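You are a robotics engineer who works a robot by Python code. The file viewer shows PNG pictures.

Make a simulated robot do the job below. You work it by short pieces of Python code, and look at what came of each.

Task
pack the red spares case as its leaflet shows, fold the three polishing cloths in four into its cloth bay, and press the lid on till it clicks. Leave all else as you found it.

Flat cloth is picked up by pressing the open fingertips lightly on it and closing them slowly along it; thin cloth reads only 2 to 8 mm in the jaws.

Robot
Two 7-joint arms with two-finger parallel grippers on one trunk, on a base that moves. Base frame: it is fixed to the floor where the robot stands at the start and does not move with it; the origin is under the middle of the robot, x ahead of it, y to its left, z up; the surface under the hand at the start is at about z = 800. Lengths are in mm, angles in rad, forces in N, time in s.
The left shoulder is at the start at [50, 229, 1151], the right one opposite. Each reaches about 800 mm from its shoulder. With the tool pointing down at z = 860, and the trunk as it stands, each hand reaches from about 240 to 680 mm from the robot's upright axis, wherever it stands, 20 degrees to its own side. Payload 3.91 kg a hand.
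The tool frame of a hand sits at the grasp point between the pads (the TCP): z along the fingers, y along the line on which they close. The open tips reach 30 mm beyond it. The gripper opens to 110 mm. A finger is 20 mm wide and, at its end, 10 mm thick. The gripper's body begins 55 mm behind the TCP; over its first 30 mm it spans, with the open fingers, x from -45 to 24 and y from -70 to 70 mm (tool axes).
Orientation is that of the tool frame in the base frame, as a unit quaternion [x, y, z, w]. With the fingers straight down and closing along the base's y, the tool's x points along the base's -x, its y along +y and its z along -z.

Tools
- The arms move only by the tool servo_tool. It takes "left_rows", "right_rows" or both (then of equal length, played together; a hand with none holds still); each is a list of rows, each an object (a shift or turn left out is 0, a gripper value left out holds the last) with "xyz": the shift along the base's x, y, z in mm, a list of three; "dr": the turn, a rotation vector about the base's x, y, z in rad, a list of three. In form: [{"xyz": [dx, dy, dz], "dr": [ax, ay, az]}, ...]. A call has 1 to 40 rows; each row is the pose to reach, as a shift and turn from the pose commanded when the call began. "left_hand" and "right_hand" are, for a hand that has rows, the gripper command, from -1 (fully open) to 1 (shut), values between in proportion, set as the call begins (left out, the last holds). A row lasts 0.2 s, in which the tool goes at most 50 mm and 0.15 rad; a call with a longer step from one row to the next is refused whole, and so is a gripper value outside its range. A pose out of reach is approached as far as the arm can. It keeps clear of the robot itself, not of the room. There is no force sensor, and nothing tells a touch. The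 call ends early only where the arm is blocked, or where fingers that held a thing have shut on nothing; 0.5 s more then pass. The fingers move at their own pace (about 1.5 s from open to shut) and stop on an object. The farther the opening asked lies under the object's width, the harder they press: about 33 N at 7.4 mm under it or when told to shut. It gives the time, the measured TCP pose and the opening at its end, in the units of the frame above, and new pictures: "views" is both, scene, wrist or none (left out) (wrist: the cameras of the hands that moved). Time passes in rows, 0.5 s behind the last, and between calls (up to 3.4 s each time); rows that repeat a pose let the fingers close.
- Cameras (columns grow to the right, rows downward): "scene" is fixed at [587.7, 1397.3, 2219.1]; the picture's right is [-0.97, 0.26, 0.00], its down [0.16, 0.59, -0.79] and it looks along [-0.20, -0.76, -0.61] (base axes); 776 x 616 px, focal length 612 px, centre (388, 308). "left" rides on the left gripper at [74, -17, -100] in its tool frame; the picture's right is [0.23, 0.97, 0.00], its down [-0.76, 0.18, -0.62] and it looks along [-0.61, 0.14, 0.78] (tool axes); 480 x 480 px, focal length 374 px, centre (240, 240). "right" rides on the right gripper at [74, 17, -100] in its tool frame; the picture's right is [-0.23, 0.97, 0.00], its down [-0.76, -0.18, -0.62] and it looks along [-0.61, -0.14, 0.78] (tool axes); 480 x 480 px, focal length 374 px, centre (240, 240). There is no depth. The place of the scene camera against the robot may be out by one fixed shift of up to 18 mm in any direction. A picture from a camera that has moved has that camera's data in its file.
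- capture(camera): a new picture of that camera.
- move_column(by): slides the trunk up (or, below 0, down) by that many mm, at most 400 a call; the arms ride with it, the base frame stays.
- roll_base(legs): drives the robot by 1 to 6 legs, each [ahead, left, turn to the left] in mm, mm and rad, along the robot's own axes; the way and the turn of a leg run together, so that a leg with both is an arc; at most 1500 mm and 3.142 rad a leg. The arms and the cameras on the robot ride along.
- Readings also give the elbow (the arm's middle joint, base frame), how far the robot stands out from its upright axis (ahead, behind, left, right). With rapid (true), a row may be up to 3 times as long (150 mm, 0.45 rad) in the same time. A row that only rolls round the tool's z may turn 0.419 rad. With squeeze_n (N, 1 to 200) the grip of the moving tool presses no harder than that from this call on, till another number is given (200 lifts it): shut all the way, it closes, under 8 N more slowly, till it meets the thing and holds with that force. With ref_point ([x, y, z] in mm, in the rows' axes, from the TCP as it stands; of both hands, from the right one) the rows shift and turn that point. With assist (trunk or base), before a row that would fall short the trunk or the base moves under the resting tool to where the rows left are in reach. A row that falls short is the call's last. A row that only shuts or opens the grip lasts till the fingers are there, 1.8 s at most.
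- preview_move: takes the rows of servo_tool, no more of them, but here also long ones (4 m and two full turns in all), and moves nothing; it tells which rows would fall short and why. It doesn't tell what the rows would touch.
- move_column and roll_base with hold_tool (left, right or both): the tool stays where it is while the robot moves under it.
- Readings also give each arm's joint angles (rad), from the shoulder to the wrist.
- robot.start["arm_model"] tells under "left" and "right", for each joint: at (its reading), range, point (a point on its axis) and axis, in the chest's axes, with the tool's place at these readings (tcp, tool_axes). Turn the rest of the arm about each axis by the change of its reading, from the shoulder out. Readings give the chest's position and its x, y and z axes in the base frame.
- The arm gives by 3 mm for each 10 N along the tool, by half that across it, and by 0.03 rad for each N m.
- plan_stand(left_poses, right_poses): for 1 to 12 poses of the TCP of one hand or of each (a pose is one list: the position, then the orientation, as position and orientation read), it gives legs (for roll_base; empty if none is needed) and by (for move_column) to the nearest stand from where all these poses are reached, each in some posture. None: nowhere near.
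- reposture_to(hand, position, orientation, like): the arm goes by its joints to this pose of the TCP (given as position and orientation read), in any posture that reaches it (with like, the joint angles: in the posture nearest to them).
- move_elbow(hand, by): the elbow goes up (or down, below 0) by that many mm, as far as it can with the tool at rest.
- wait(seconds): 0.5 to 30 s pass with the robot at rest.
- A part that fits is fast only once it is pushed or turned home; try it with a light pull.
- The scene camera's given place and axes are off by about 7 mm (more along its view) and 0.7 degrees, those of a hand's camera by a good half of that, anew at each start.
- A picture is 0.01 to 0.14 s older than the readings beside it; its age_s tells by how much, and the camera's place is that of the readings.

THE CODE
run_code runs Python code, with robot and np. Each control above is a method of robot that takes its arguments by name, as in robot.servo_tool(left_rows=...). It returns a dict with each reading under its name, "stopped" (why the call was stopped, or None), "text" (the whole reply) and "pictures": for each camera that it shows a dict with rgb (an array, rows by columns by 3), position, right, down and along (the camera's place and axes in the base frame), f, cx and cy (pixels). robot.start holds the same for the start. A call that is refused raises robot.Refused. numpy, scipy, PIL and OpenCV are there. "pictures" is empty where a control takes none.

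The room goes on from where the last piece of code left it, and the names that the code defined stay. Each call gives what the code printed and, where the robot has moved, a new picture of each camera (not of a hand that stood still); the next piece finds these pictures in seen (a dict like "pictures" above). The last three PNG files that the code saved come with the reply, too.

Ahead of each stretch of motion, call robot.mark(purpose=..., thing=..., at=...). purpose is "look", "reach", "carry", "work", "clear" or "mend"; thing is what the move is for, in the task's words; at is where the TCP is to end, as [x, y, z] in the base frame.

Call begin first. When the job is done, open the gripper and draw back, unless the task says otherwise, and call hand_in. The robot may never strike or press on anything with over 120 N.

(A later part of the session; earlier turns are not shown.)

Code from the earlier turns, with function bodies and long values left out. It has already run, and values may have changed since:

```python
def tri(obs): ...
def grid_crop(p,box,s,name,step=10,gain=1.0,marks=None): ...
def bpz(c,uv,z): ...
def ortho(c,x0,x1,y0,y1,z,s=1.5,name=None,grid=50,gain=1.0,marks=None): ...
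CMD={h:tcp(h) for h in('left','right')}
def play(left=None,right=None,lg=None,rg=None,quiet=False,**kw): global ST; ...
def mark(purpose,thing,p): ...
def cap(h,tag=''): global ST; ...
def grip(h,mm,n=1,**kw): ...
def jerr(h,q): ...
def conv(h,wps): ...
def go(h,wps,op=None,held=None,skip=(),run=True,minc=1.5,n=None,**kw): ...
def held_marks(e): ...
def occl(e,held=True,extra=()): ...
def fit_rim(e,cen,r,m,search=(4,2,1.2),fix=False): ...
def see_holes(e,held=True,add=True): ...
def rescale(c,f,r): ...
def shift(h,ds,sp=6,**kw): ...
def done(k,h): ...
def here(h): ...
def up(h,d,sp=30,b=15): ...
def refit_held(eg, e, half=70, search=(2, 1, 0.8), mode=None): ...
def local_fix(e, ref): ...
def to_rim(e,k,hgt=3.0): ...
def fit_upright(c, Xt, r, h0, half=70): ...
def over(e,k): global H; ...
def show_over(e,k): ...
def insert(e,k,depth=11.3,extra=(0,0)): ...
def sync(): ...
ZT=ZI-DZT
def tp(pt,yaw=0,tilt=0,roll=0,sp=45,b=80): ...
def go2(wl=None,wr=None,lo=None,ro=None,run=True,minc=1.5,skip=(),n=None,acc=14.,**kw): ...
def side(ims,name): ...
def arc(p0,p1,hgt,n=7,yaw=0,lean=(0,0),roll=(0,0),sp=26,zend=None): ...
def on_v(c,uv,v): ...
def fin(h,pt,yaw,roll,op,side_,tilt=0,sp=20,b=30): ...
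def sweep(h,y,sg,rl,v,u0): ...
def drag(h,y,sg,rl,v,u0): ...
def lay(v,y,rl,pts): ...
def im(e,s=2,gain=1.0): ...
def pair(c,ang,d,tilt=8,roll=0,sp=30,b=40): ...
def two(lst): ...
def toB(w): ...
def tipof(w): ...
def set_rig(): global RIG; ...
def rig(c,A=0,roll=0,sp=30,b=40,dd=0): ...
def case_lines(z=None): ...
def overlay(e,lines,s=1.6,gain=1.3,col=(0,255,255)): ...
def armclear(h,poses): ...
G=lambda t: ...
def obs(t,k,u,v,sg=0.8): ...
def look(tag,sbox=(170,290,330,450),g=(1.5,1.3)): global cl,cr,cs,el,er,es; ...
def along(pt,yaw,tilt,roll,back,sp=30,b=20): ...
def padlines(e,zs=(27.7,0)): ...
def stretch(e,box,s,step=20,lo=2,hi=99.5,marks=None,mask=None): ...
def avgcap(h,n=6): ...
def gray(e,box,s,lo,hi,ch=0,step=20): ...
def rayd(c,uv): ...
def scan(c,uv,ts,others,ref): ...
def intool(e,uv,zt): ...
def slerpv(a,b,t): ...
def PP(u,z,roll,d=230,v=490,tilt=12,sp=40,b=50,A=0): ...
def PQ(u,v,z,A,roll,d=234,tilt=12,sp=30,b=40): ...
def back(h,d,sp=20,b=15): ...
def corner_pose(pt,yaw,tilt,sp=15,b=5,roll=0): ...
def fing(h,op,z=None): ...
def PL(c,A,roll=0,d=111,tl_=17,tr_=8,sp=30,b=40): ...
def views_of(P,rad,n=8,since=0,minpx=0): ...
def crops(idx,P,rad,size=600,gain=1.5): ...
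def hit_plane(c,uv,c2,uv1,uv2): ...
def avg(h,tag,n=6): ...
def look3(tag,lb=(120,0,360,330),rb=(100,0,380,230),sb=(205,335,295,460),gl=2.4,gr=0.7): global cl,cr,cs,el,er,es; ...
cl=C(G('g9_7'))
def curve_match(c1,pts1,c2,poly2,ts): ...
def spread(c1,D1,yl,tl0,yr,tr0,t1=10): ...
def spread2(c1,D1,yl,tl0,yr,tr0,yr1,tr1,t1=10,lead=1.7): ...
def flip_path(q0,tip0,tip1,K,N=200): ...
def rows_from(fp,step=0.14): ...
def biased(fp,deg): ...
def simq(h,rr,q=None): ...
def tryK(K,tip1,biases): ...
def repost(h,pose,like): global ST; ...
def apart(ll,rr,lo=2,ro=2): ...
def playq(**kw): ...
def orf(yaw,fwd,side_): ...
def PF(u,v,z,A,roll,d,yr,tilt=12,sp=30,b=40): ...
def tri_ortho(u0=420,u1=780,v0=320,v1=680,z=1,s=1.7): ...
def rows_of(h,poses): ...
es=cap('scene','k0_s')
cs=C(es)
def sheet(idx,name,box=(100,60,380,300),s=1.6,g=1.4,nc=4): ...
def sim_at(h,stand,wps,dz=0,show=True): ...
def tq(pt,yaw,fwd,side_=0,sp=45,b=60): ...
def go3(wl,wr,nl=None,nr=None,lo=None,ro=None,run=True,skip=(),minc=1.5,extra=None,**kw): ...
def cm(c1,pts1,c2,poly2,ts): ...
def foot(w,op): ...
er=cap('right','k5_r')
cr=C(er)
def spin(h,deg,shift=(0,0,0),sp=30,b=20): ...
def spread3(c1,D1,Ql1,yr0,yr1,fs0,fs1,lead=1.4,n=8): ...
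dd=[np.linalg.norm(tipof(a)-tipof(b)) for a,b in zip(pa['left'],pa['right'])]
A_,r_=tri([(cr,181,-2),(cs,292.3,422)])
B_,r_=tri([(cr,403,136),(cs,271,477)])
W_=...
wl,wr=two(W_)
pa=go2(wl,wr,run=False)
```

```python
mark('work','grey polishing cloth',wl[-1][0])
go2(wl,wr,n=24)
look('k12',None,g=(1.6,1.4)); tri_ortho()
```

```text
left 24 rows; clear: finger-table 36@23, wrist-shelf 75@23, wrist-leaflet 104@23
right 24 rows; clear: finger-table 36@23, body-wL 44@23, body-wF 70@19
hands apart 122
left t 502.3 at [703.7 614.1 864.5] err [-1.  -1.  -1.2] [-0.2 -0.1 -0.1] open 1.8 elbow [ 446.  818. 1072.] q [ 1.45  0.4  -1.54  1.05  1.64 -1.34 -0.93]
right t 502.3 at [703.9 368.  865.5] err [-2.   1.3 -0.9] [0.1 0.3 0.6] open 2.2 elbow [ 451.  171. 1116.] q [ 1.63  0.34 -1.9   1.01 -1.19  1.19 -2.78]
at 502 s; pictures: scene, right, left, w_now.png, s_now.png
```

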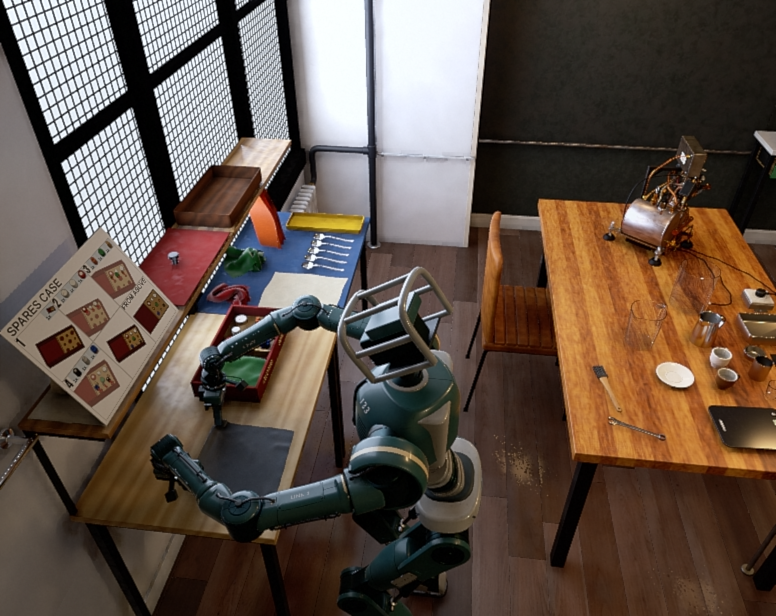

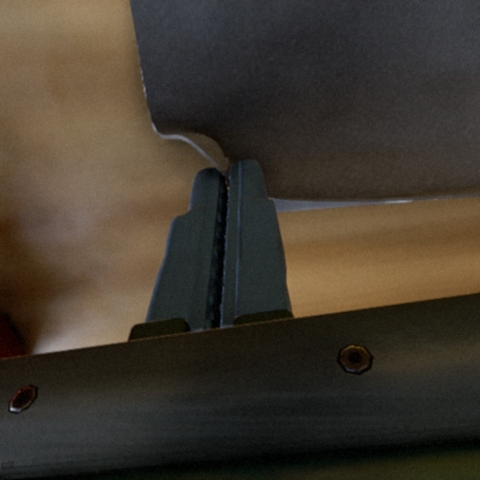

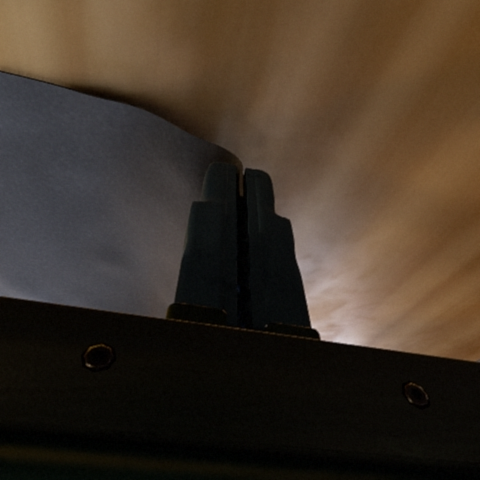

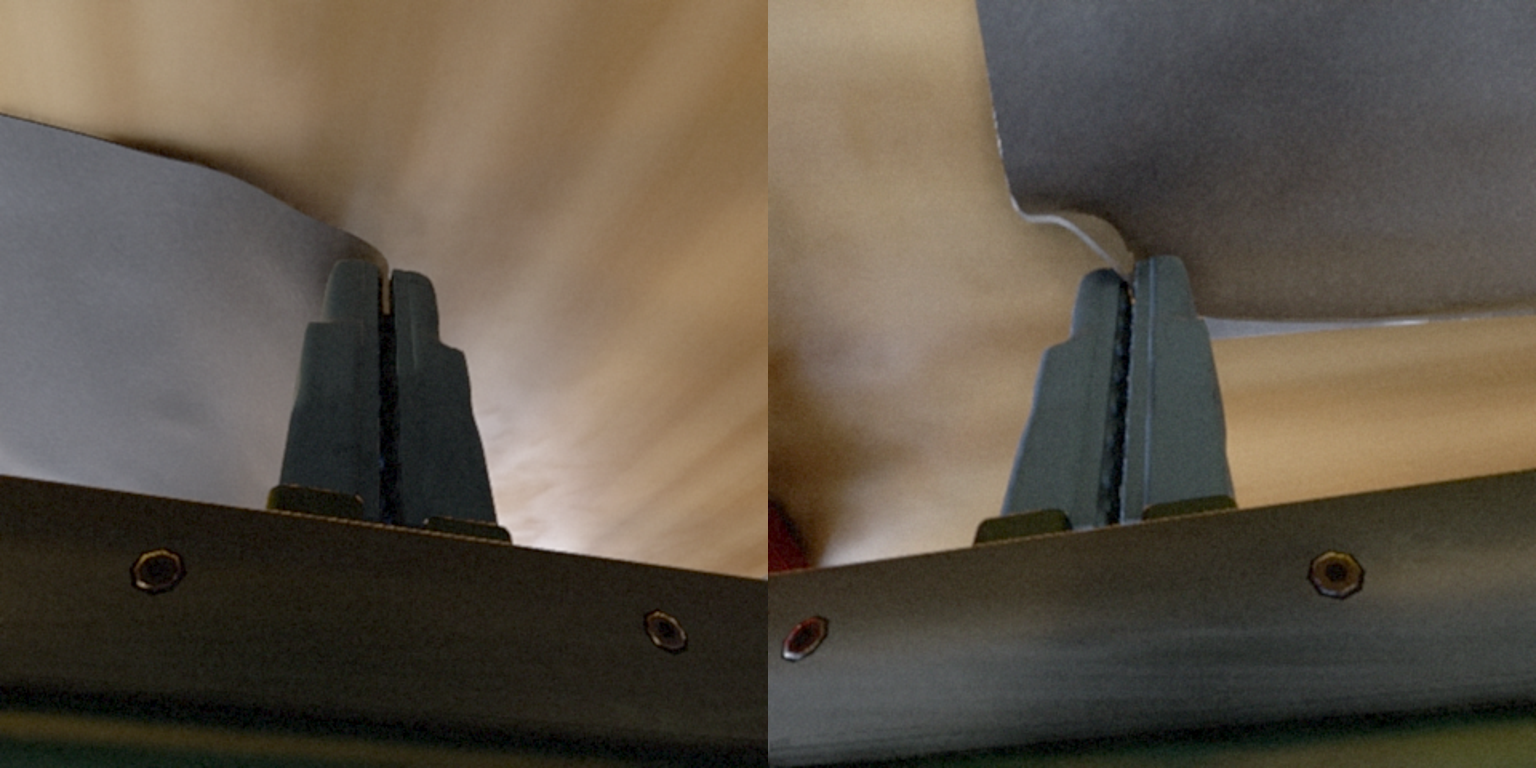

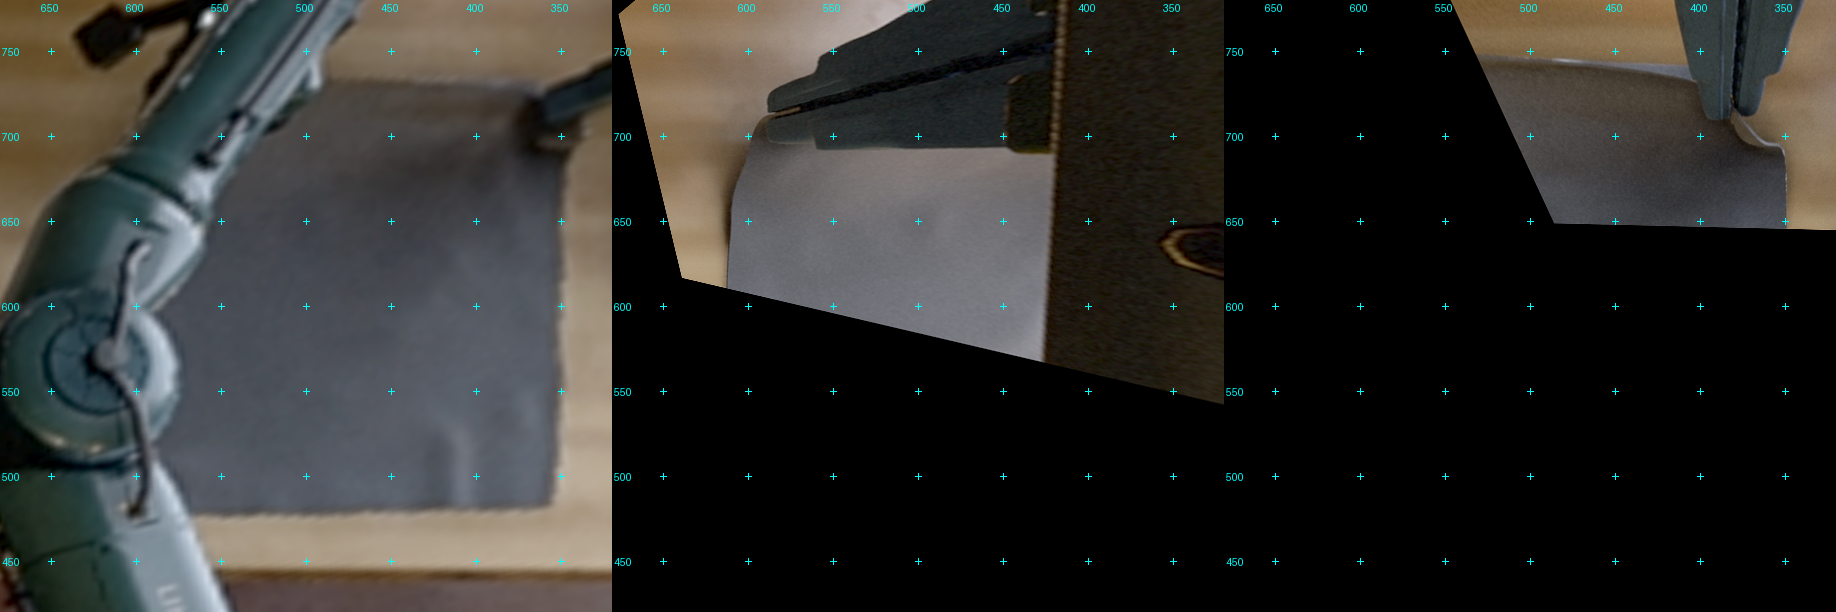

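```python
def fold_pts(L):
    out=[]
    for u,v,z,A,roll,d,yr in L: out.append(PF(u,v,z,A,roll,d,yr))
    return two(out)
wl,wr=fold_pts([(695,489,872,0.5,5,231,17),(648,488,895,1.5,14,231,30),(587,486,891,2.5,24,232,50),(553,485,871,3,30,233,63)])
pa=go2(wl,wr,run=False)
print(np.round([np.linalg.norm(tipof(a)-tipof(b)) for a,b in zip(pa['left'],pa['right'])]))
print(np.round([q[6] for q,e in simq('right',pa['right'])],2))
wl2,wr2=fold_pts([(533,485,846,3.5,34,234,72),(516,485,817,3.8,36,235,80)])
print(np.round([q for q,e in simq('right',pa['right']+wr2)][-2:],2)); print(np.round([q for q,e in simq('left',pa['left']+wl2)][-2:],2))
```

```text
left 15 rows; clear: finger-table 41@0, wrist-shelf 73@1, neck-shelf 95@2
right 15 rows; clear: finger-table 46@0, body-wL 52@0, wrist-shelf 71@1
hands apart 138
every row is in reach
[237. 238. 237. 237. 237. 236. 236. 236. 236. 236. 236. 236. 236. 236. 236.]
[-2.77 -2.78 -2.78 -2.77 -2.76 -2.76 -2.75 -2.75 -2.75 -2.75 -2.74 -2.73 -2.72 -2.72 -2.71]
[[ 1.83  0.79 -2.18  2.29 -2.41  0.92 -2.68]
 [ 1.74  0.78 -2.24  2.32 -2.63  0.95 -2.69]]
[[ 1.41  0.82 -1.75  2.34  0.67 -1.32  0.23]
 [ 1.33  0.81 -1.81  2.37  0.48 -1.34  0.32]]
at 502 s; pictures: scene
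```

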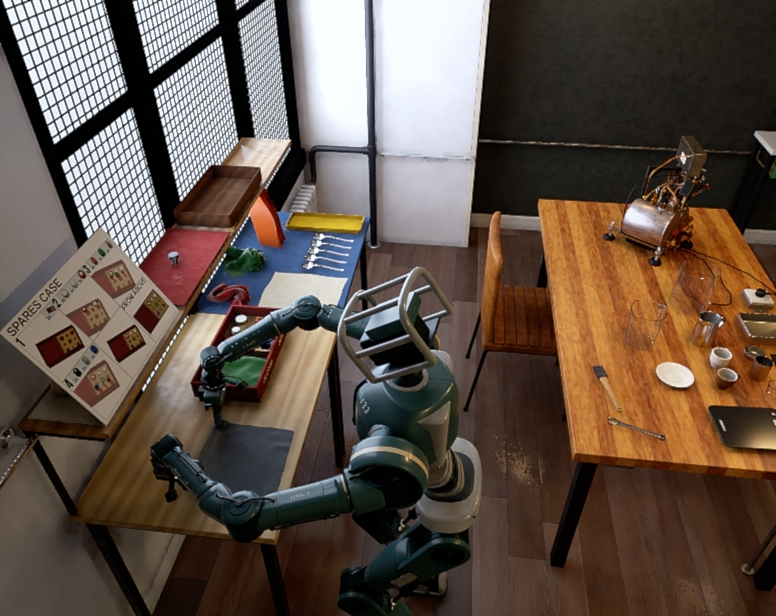

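```python
mark('work','grey polishing cloth',wl[-1][0])
go2(wl,wr,n=16)
look('k13',None,g=(1.6,1.4)); tri_ortho(430,700,320,660,s=1.8)
```

```text
left 16 rows; clear: finger-table 41@0, wrist-shelf 73@2, neck-shelf 95@2
right 16 rows; clear: finger-table 45@0, body-wL 51@0, wrist-shelf 71@1
hands apart 138
left t 505.7 at [535.1 608.8 894.1] err [-0.   0.  -0.7] [-0.2  0.2 -0. ] open 1.8 elbow [ 377.  930. 1086.] q [ 1.48  0.83 -1.67  2.25  0.88 -1.27  0.09]
right t 505.7 at [548.1 362.  895.7] err [-0.4 -0.1 -0.3] [-0.1  0.3  0.1] open 1.8 elbow [ 376.   50. 1166.] q [ 1.87  0.79 -2.09  2.19 -2.12  0.9  -2.72]
at 506 s; pictures: scene, right, left, w_now.png, s_now.png
```

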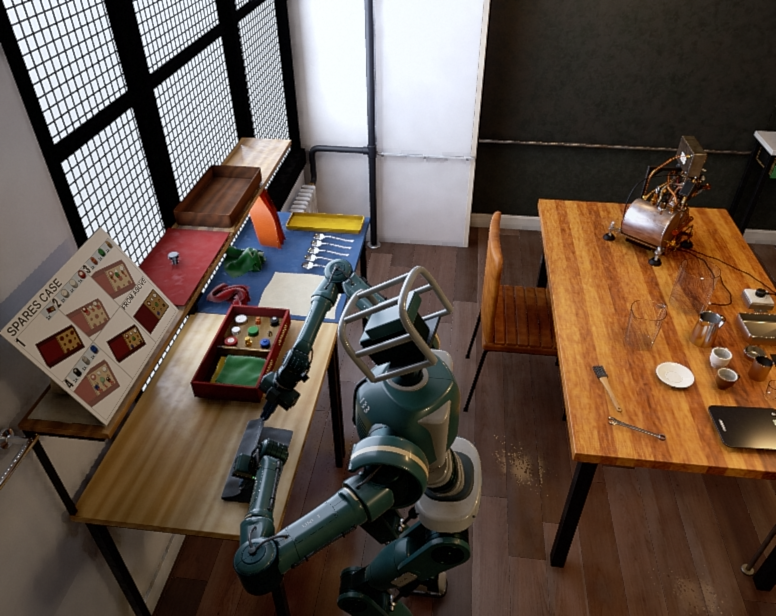

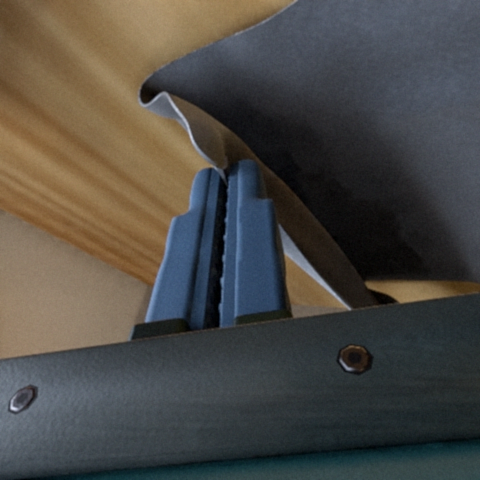

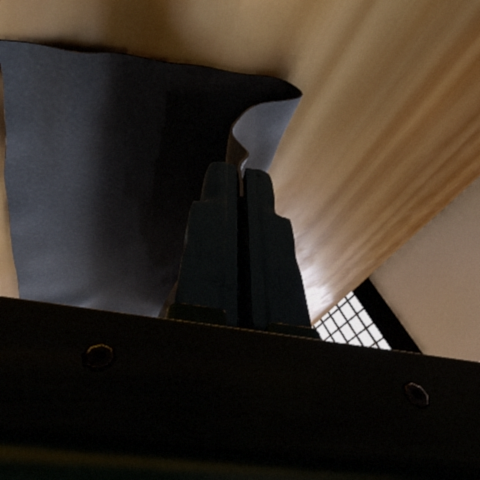

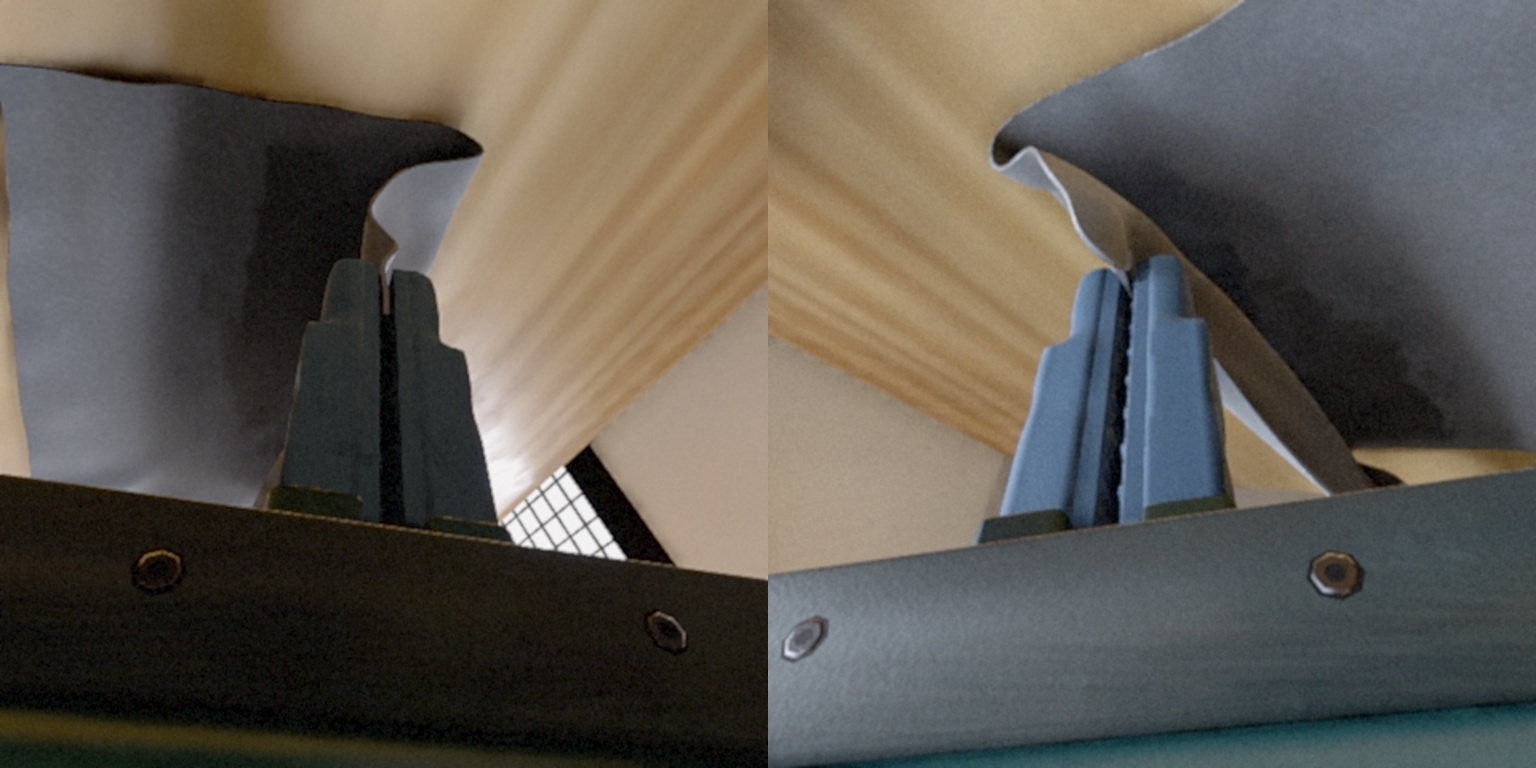

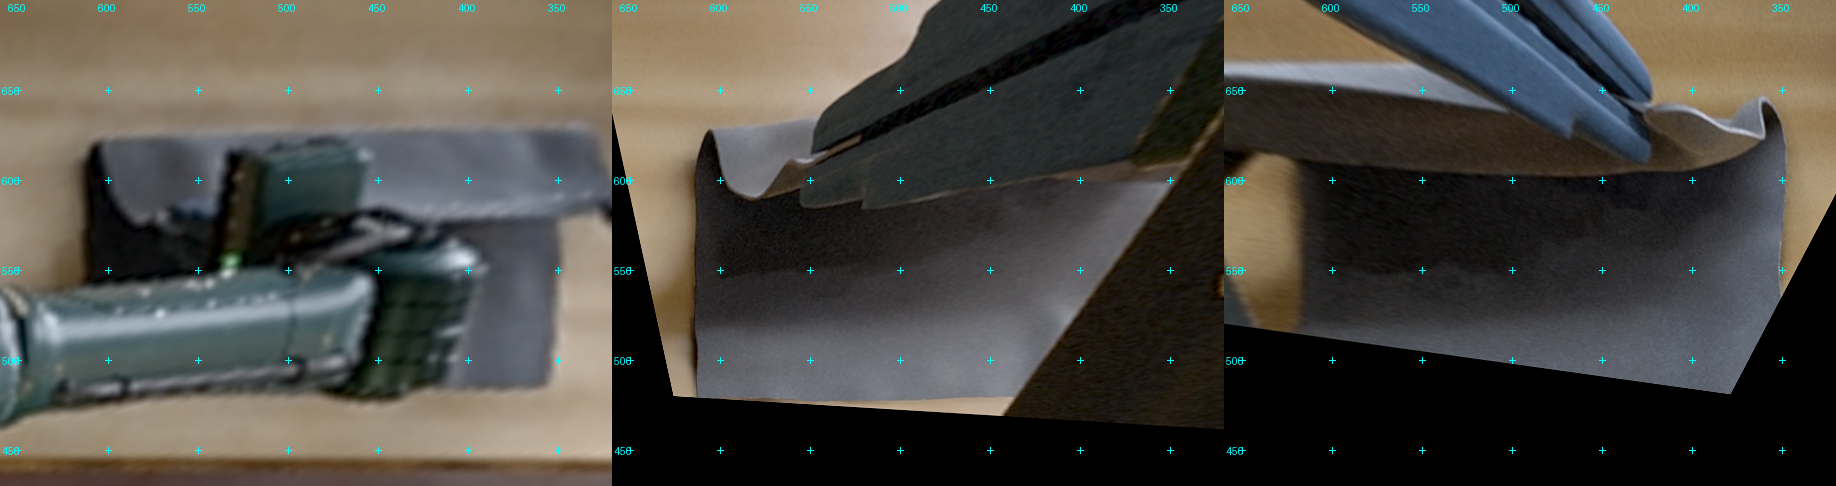

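```python
wl,wr=fold_pts([(534,484,846,3.3,34,234,72),(516.5,483.5,817,3.4,36,235,82)])
pa=go2(wl,wr,run=False)
mark('work','grey polishing cloth',wl[-1][0])
go2(wl,wr,n=7)
look('k14',None,g=(1.8,1.4)); tri_ortho(430,700,320,660,s=1.8)
```

```text
left 6 rows; clear: finger-table 10@5, body-table 53@5, cam-table 77@5
right 6 rows; clear: finger-table 9@5, body-table 43@5, cam-table 69@5
hands apart 146
every row is in reach
left 7 rows; clear: finger-table 10@6, body-table 53@6, cam-table 77@6
right 7 rows; clear: finger-table 9@6, body-table 43@6, cam-table 69@6
hands apart 146
left t 507.6 at [495.2 607.3 838.4] err [-0.5 -0.3 -0.5] [-0.1  0.  -0.1] open 1.8 elbow [ 375.  926. 1047.] q [ 1.32  0.81 -1.82  2.36  0.47 -1.34  0.32]
right t 507.6 at [509.9 360.1 839.7] err [-0.8  0.5 -0.5] [0.1 0.2 0. ] open 1.8 elbow [ 380.   48. 1130.] q [ 1.72  0.79 -2.22  2.31 -2.62  0.95 -2.74]
at 508 s; pictures: scene, right, left, w_now.png, s_now.png
```

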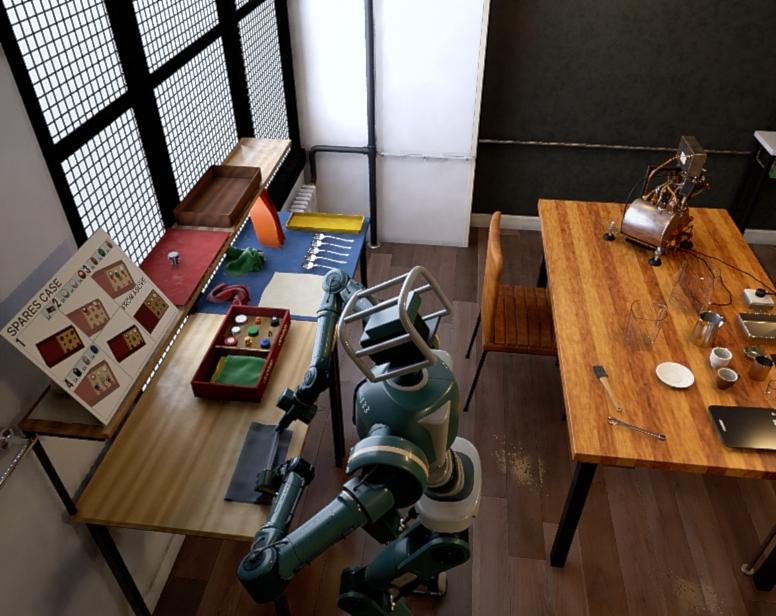

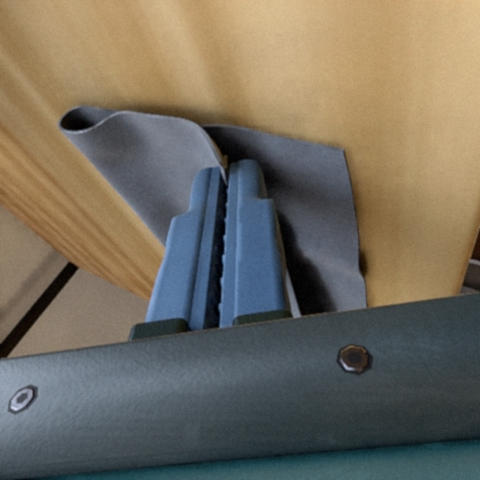

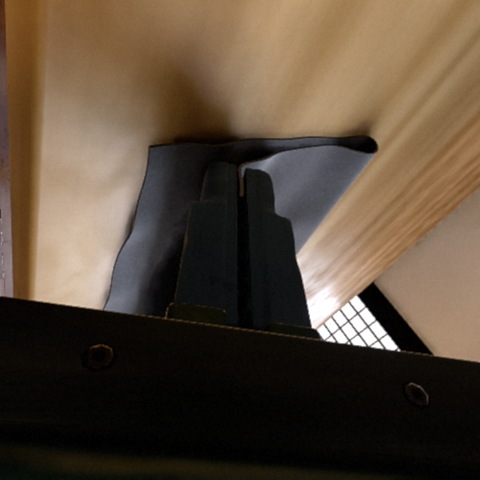

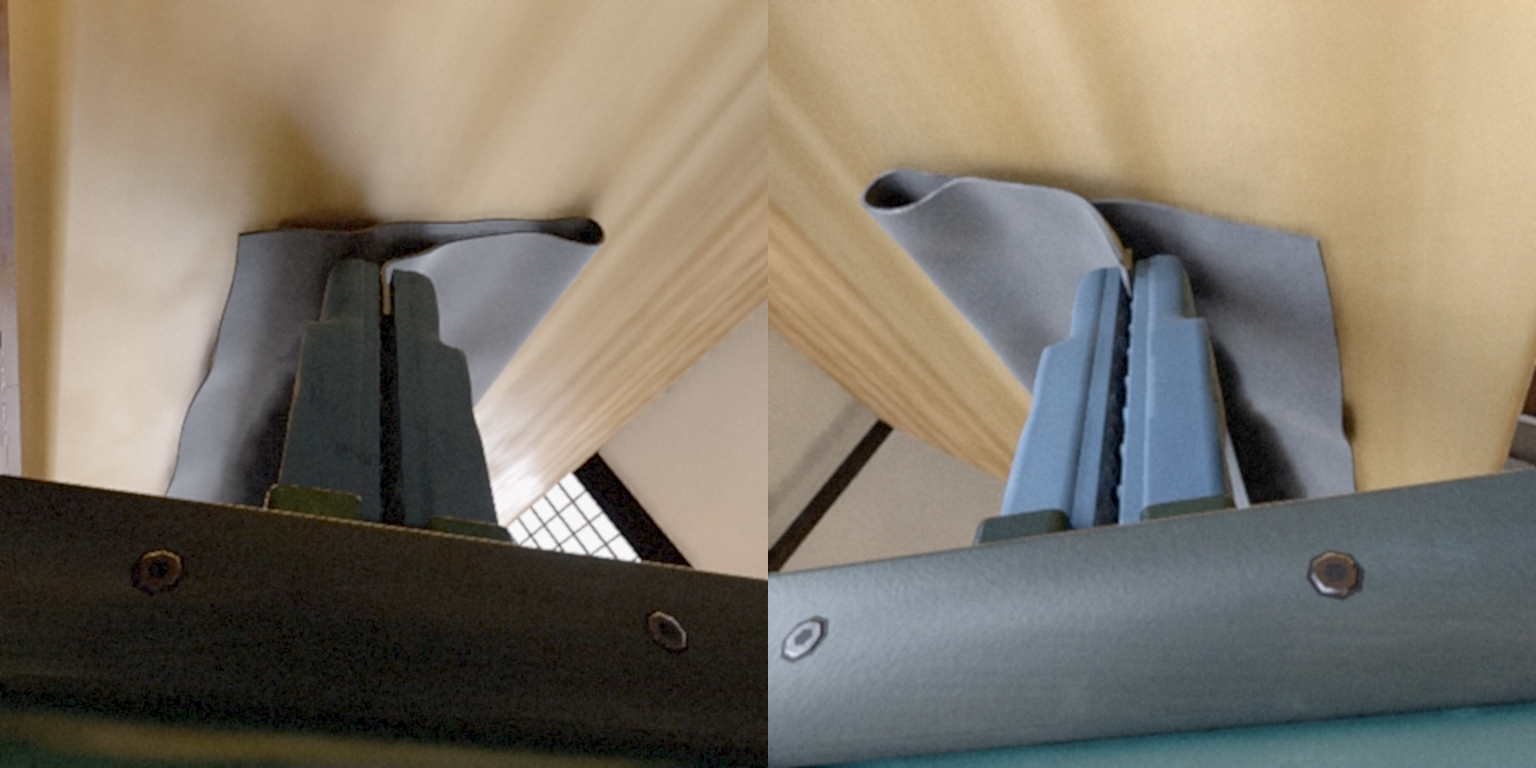

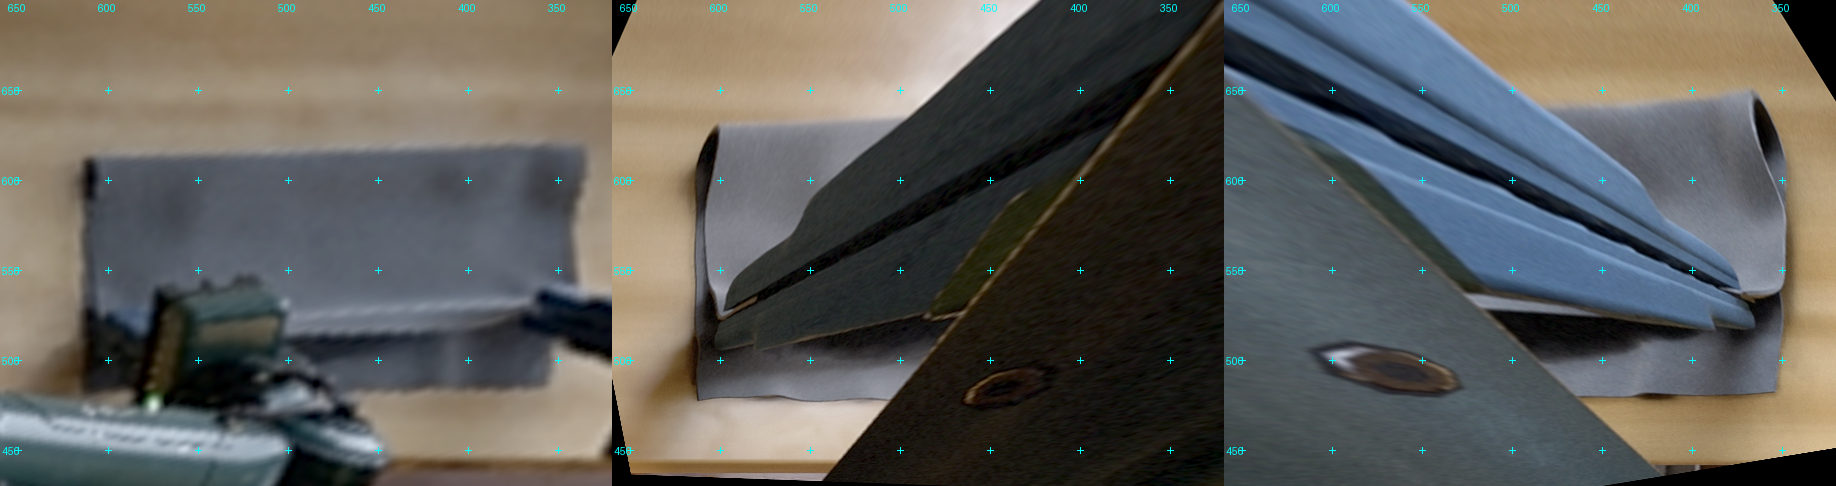

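```python
mark('clear','grey polishing cloth',back('left',28)[0])
play(left=[CMD['left']]*2,right=[CMD['right']]*2,lg=14,rg=16,quiet=True)
go2([back('left',28)],[back('right',30)],n=4)
look('k15',None,g=(1.8,1.4)); tri_ortho(430,700,320,660,s=1.8)
```

```text
left 4 rows; clear: finger-table 10@0, body-table 59@0, cam-table 82@0
right 4 rows; clear: finger-table 10@0, body-table 49@0, cam-table 74@0
hands apart 163
left t 509.6 at [478.9 611.3 860.5] err [-0.   0.2 -0.5] [-0.1  0.  -0.1] open 14.0 elbow [ 370.  933. 1055.] q [ 1.35  0.84 -1.79  2.45  0.51 -1.4   0.32]
right t 509.6 at [493.7 352.3 863.8] err [-0.  -0.3 -0.1] [0.1 0.2 0. ] open 15.8 elbow [ 366.   35. 1144.] q [ 1.79  0.85 -2.22  2.4  -2.57  0.98 -2.76]
at 510 s; pictures: scene, right, left, w_now.png, s_now.png
```

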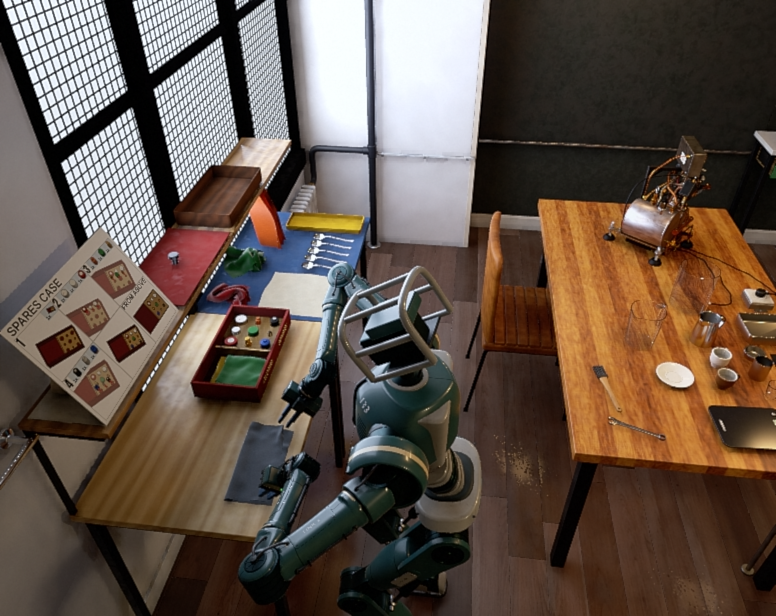

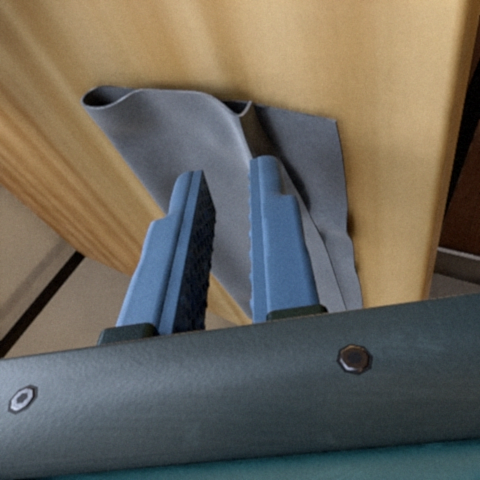

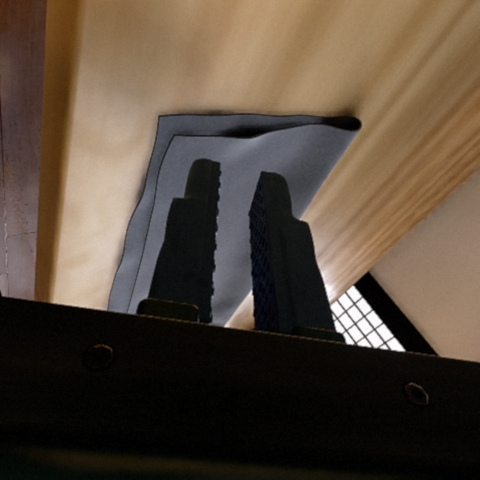

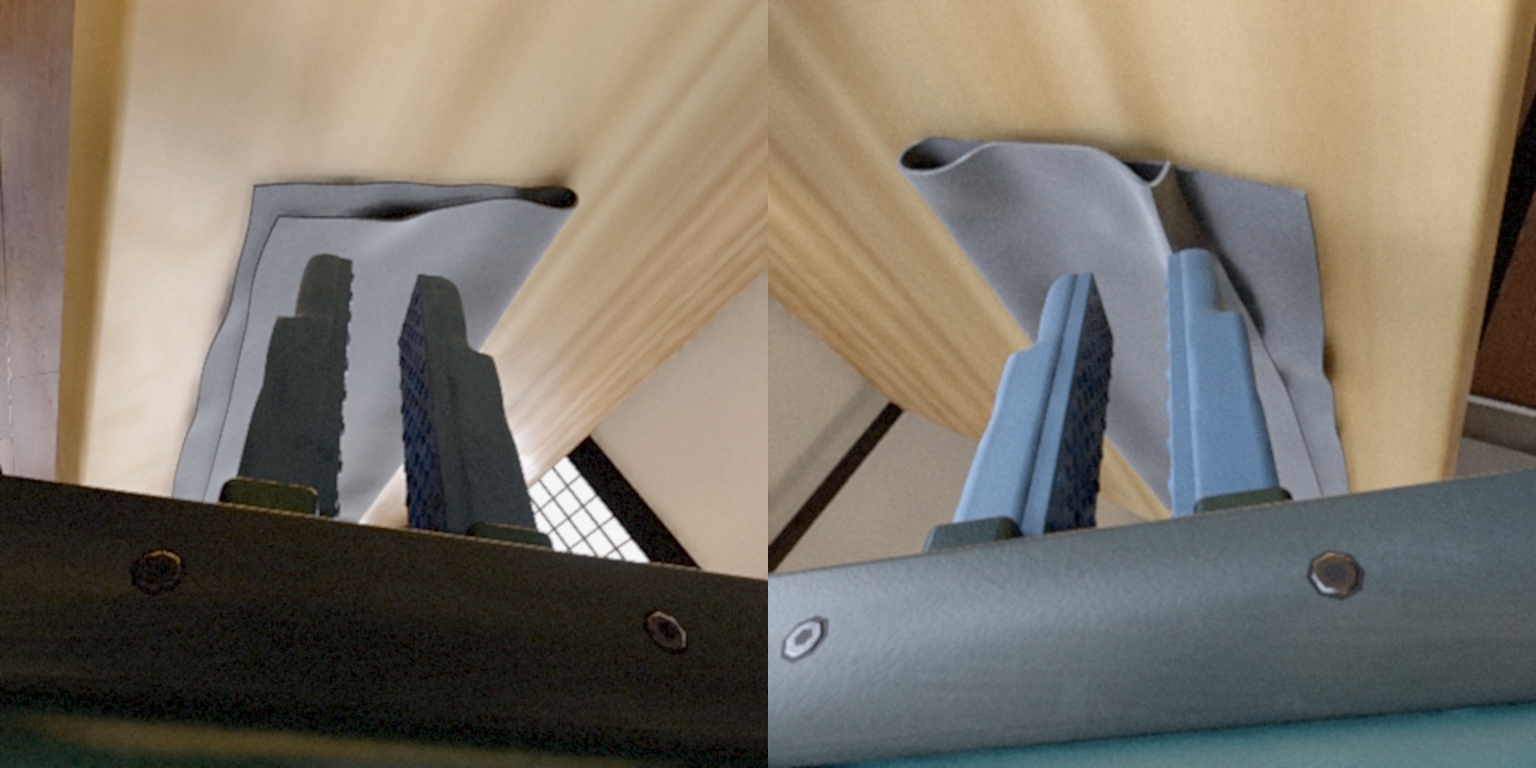

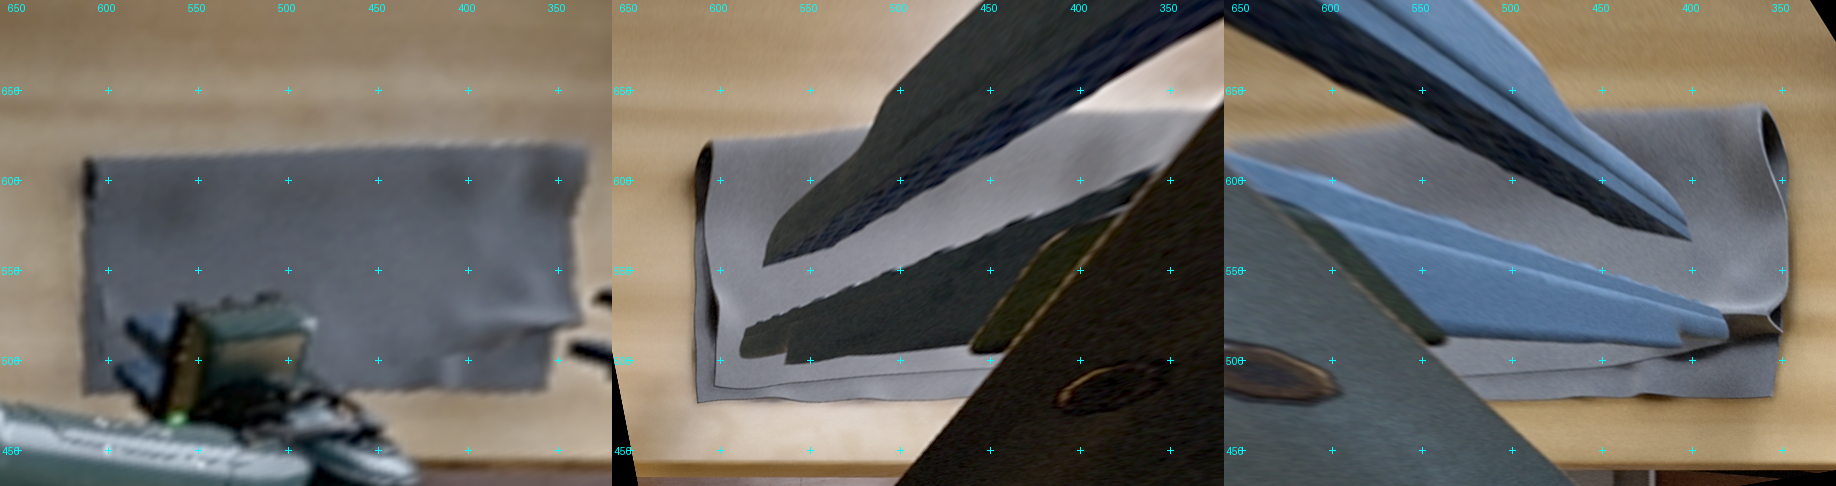

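```python
for uv in [(159,116),(147,170),(131,215),(118,260),(108,305)]: print('L',uv,bpz(cl,np.array(uv,float),ZT+1.5).round(1))
for uv in [(336,120),(345,180),(349,235),(355,270),(361,305)]: print('R',uv,bpz(cr,np.array(uv,float),ZT+1.5).round(1))
A2=1.5; cL=np.array([484.5,479.5,ZT+0.]); cR=np.array([604.5,482.7,ZT+3.6])
pL_=corner_pose(cL,A2,22); pR_=tp(cR,180+A2,8)
hl=(pL_[0]+[0,0,13],pL_[1],25,15); hr=(pR_[0]+[0,0,24],pR_[1],30,15)
wl=[tq([490,560,848],-48,29,-8),tq([490,505,836],-12,24,-2),hl]
wr=[tq([540,375,868],365,20,8),tq([590,415,868],275,4,6),tq([604,465,848],200,-6,1),hr]
pa=go2(wl,wr,lo=42,ro=42,run=False); armclear('left',pa['left']); armclear('right',pa['right'])
```

```text
L (159, 116) [475.7 612.8 803.1]
L (147, 170) [477.4 585.3 803.1]
L (131, 215) [475.9 556.8 803.1]
L (118, 260) [475.9 520.2 803.1]
L (108, 305) [478.  470.9 803.1]
R (336, 120) [479.3 354.9 803.1]
R (345, 180) [478.8 386.7 803.1]
R (349, 235) [480.4 428.3 803.1]
R (355, 270) [479.7 463.5 803.1]
R (361, 305) [478.7 509.8 803.1]
left 38 rows; clear: finger-table 15@37, body-table 81@0, cam-table 104@0
right 38 rows; clear: finger-table 23@0, body-table 73@0, cam-table 95@0
hands apart 31
every row is in reach
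left arm clear 130 @ 37 ik err 0.1 q end [ 1.08  0.26 -1.42  2.    0.75 -1.81  1.62] elbow [425. 776. 968.]
right arm clear 116 @ 34 ik err 0.3 q end [ 1.52  0.11 -1.7   1.12 -1.44  1.5   0.97] elbow [ 463.  242. 1089.]
at 510 s; pictures: scene
```

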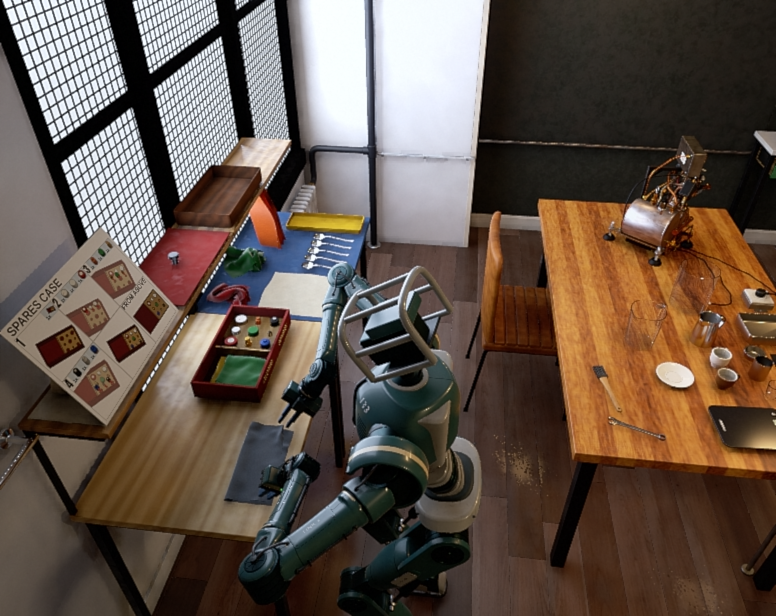

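```python
mark('reach','grey polishing cloth',pL_[0])
go2(wl,wr,lo=42,ro=42)
look('k16',None,g=(1.8,1.4))
FL=foot(pL_,42); FR=foot(pR_,42)
side([ortho(cs,430,700,320,660,ZT+1,1.8,gain=1.4,marks=FL+FR),ortho(cl,440,560,400,560,ZT+2,4,gain=1.7,marks=FL,grid=10),ortho(cr,550,660,400,560,ZT+5,4,gain=1.3,marks=FR,grid=10)],'s_now.png')
```

```text
left 38 rows; clear: finger-table 15@37, body-table 81@0, cam-table 104@0
right 38 rows; clear: finger-table 23@0, body-table 73@0, cam-table 95@0
hands apart 31
left t 517.5 at [486.3 482.3 843. ] err [-0.  -0.3 -0.4] [ 0.2 -0.3  0.1] open 41.8 elbow [424. 774. 968.] q [ 1.08  0.26 -1.43  2.    0.74 -1.81  1.62]
right t 517.5 at [611.6 481.5 856.6] err [-0.2  0.  -0.8] [ 0.   0.1 -0. ] open 41.8 elbow [ 463.  242. 1089.] q [ 1.52  0.11 -1.7   1.11 -1.44  1.5   0.97]
at 518 s; pictures: scene, right, left, w_now.png, s_now.png
```

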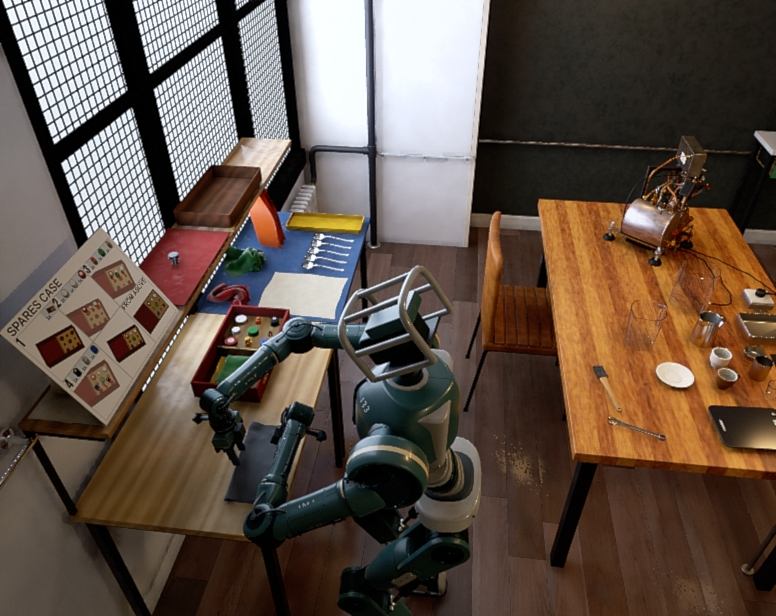

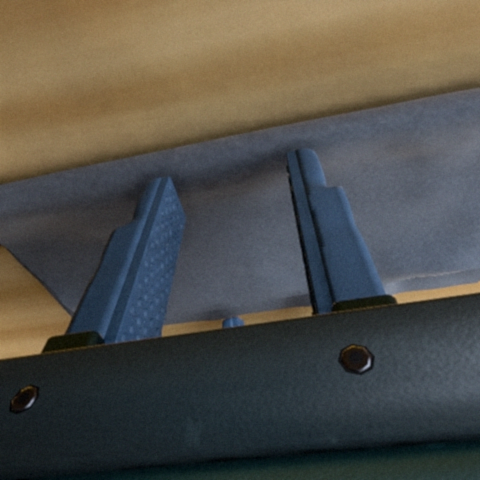

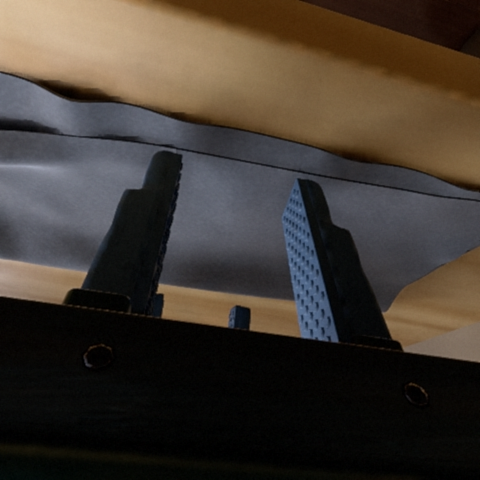

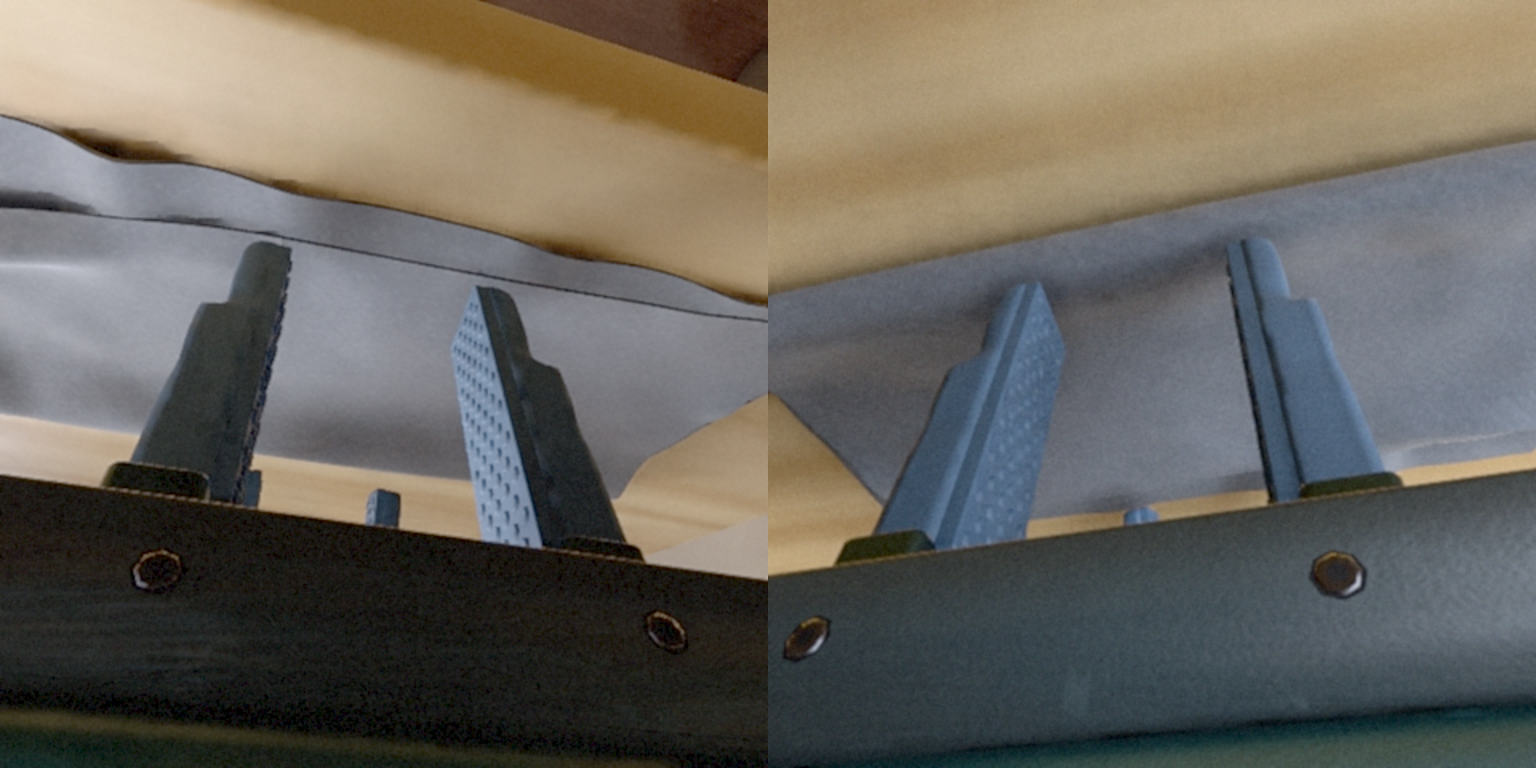

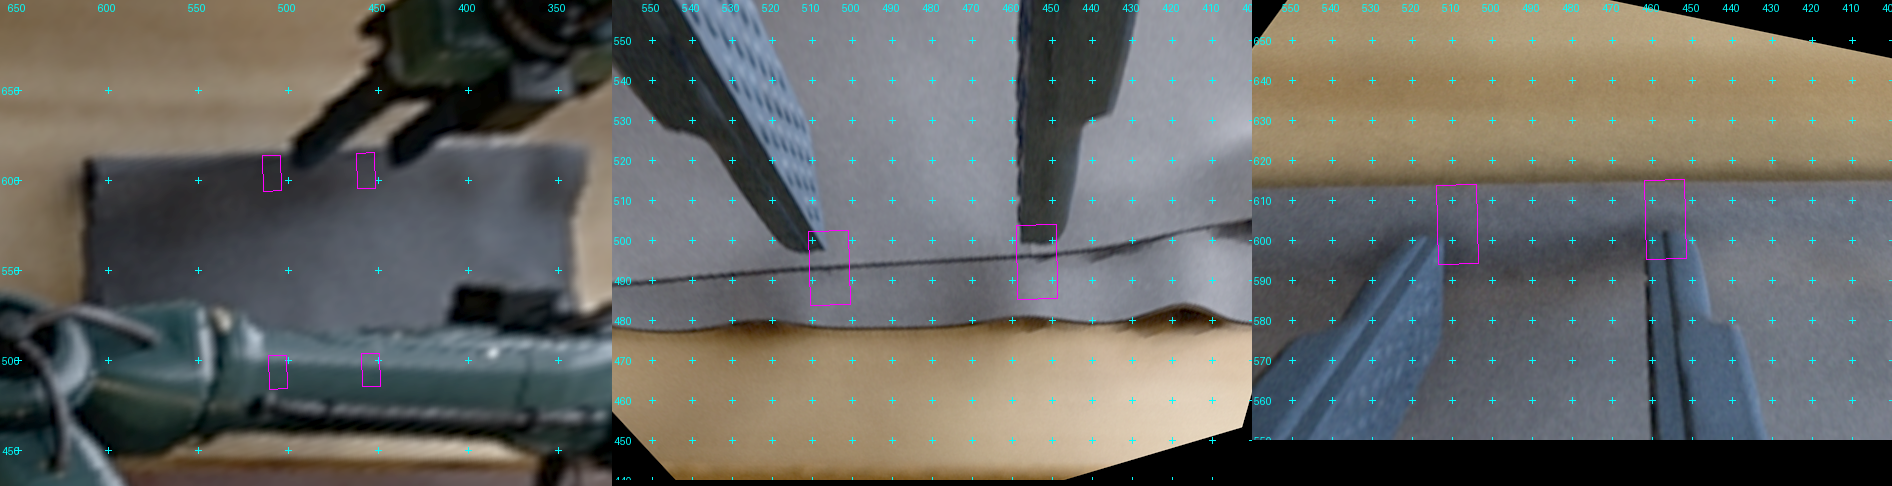

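```python
cL=np.array([486.3,479.8,ZT+0.]); cR=np.array([602.5,482.7,ZT+3.6])
pL_=corner_pose(cL,A2,22); pR_=tp(cR,180+A2,8,0,15,5)
mark('work','grey polishing cloth',pL_[0])
go2([pL_],[pR_],n=5,minc=-3)
el=cap('left','k17_l'); er=cap('right','k17_r')
a=side([grid_crop(el,(120,90,360,260),3.4,None,20,gain=2.0),grid_crop(er,(120,90,360,260),3.4,None,20,gain=1.5)],'s_now.png')
```

```text
left 5 rows; clear: finger-table 2@4, body-table 73@4, neck-table 91@4
right 5 rows; clear: finger-table 5@4, body-table 84@4, neck-table 100@4
hands apart 63
left t 518.9 at [486.8 482.3 833.5] err [-1.3 -0.7  3.1] [ 0.1 -0.4  0.1] open 41.8 elbow [422. 776. 964.] q [ 1.06  0.26 -1.44  1.99  0.72 -1.79  1.61]
right t 518.9 at [609.5 481.3 835.3] err [-0.4 -0.2  2. ] [-0.  -0.   0.1] open 41.8 elbow [ 461.  244. 1078.] q [ 1.48  0.1  -1.72  1.1  -1.46  1.47  0.96]
at 519 s; pictures: scene, right, left, s_now.png
```

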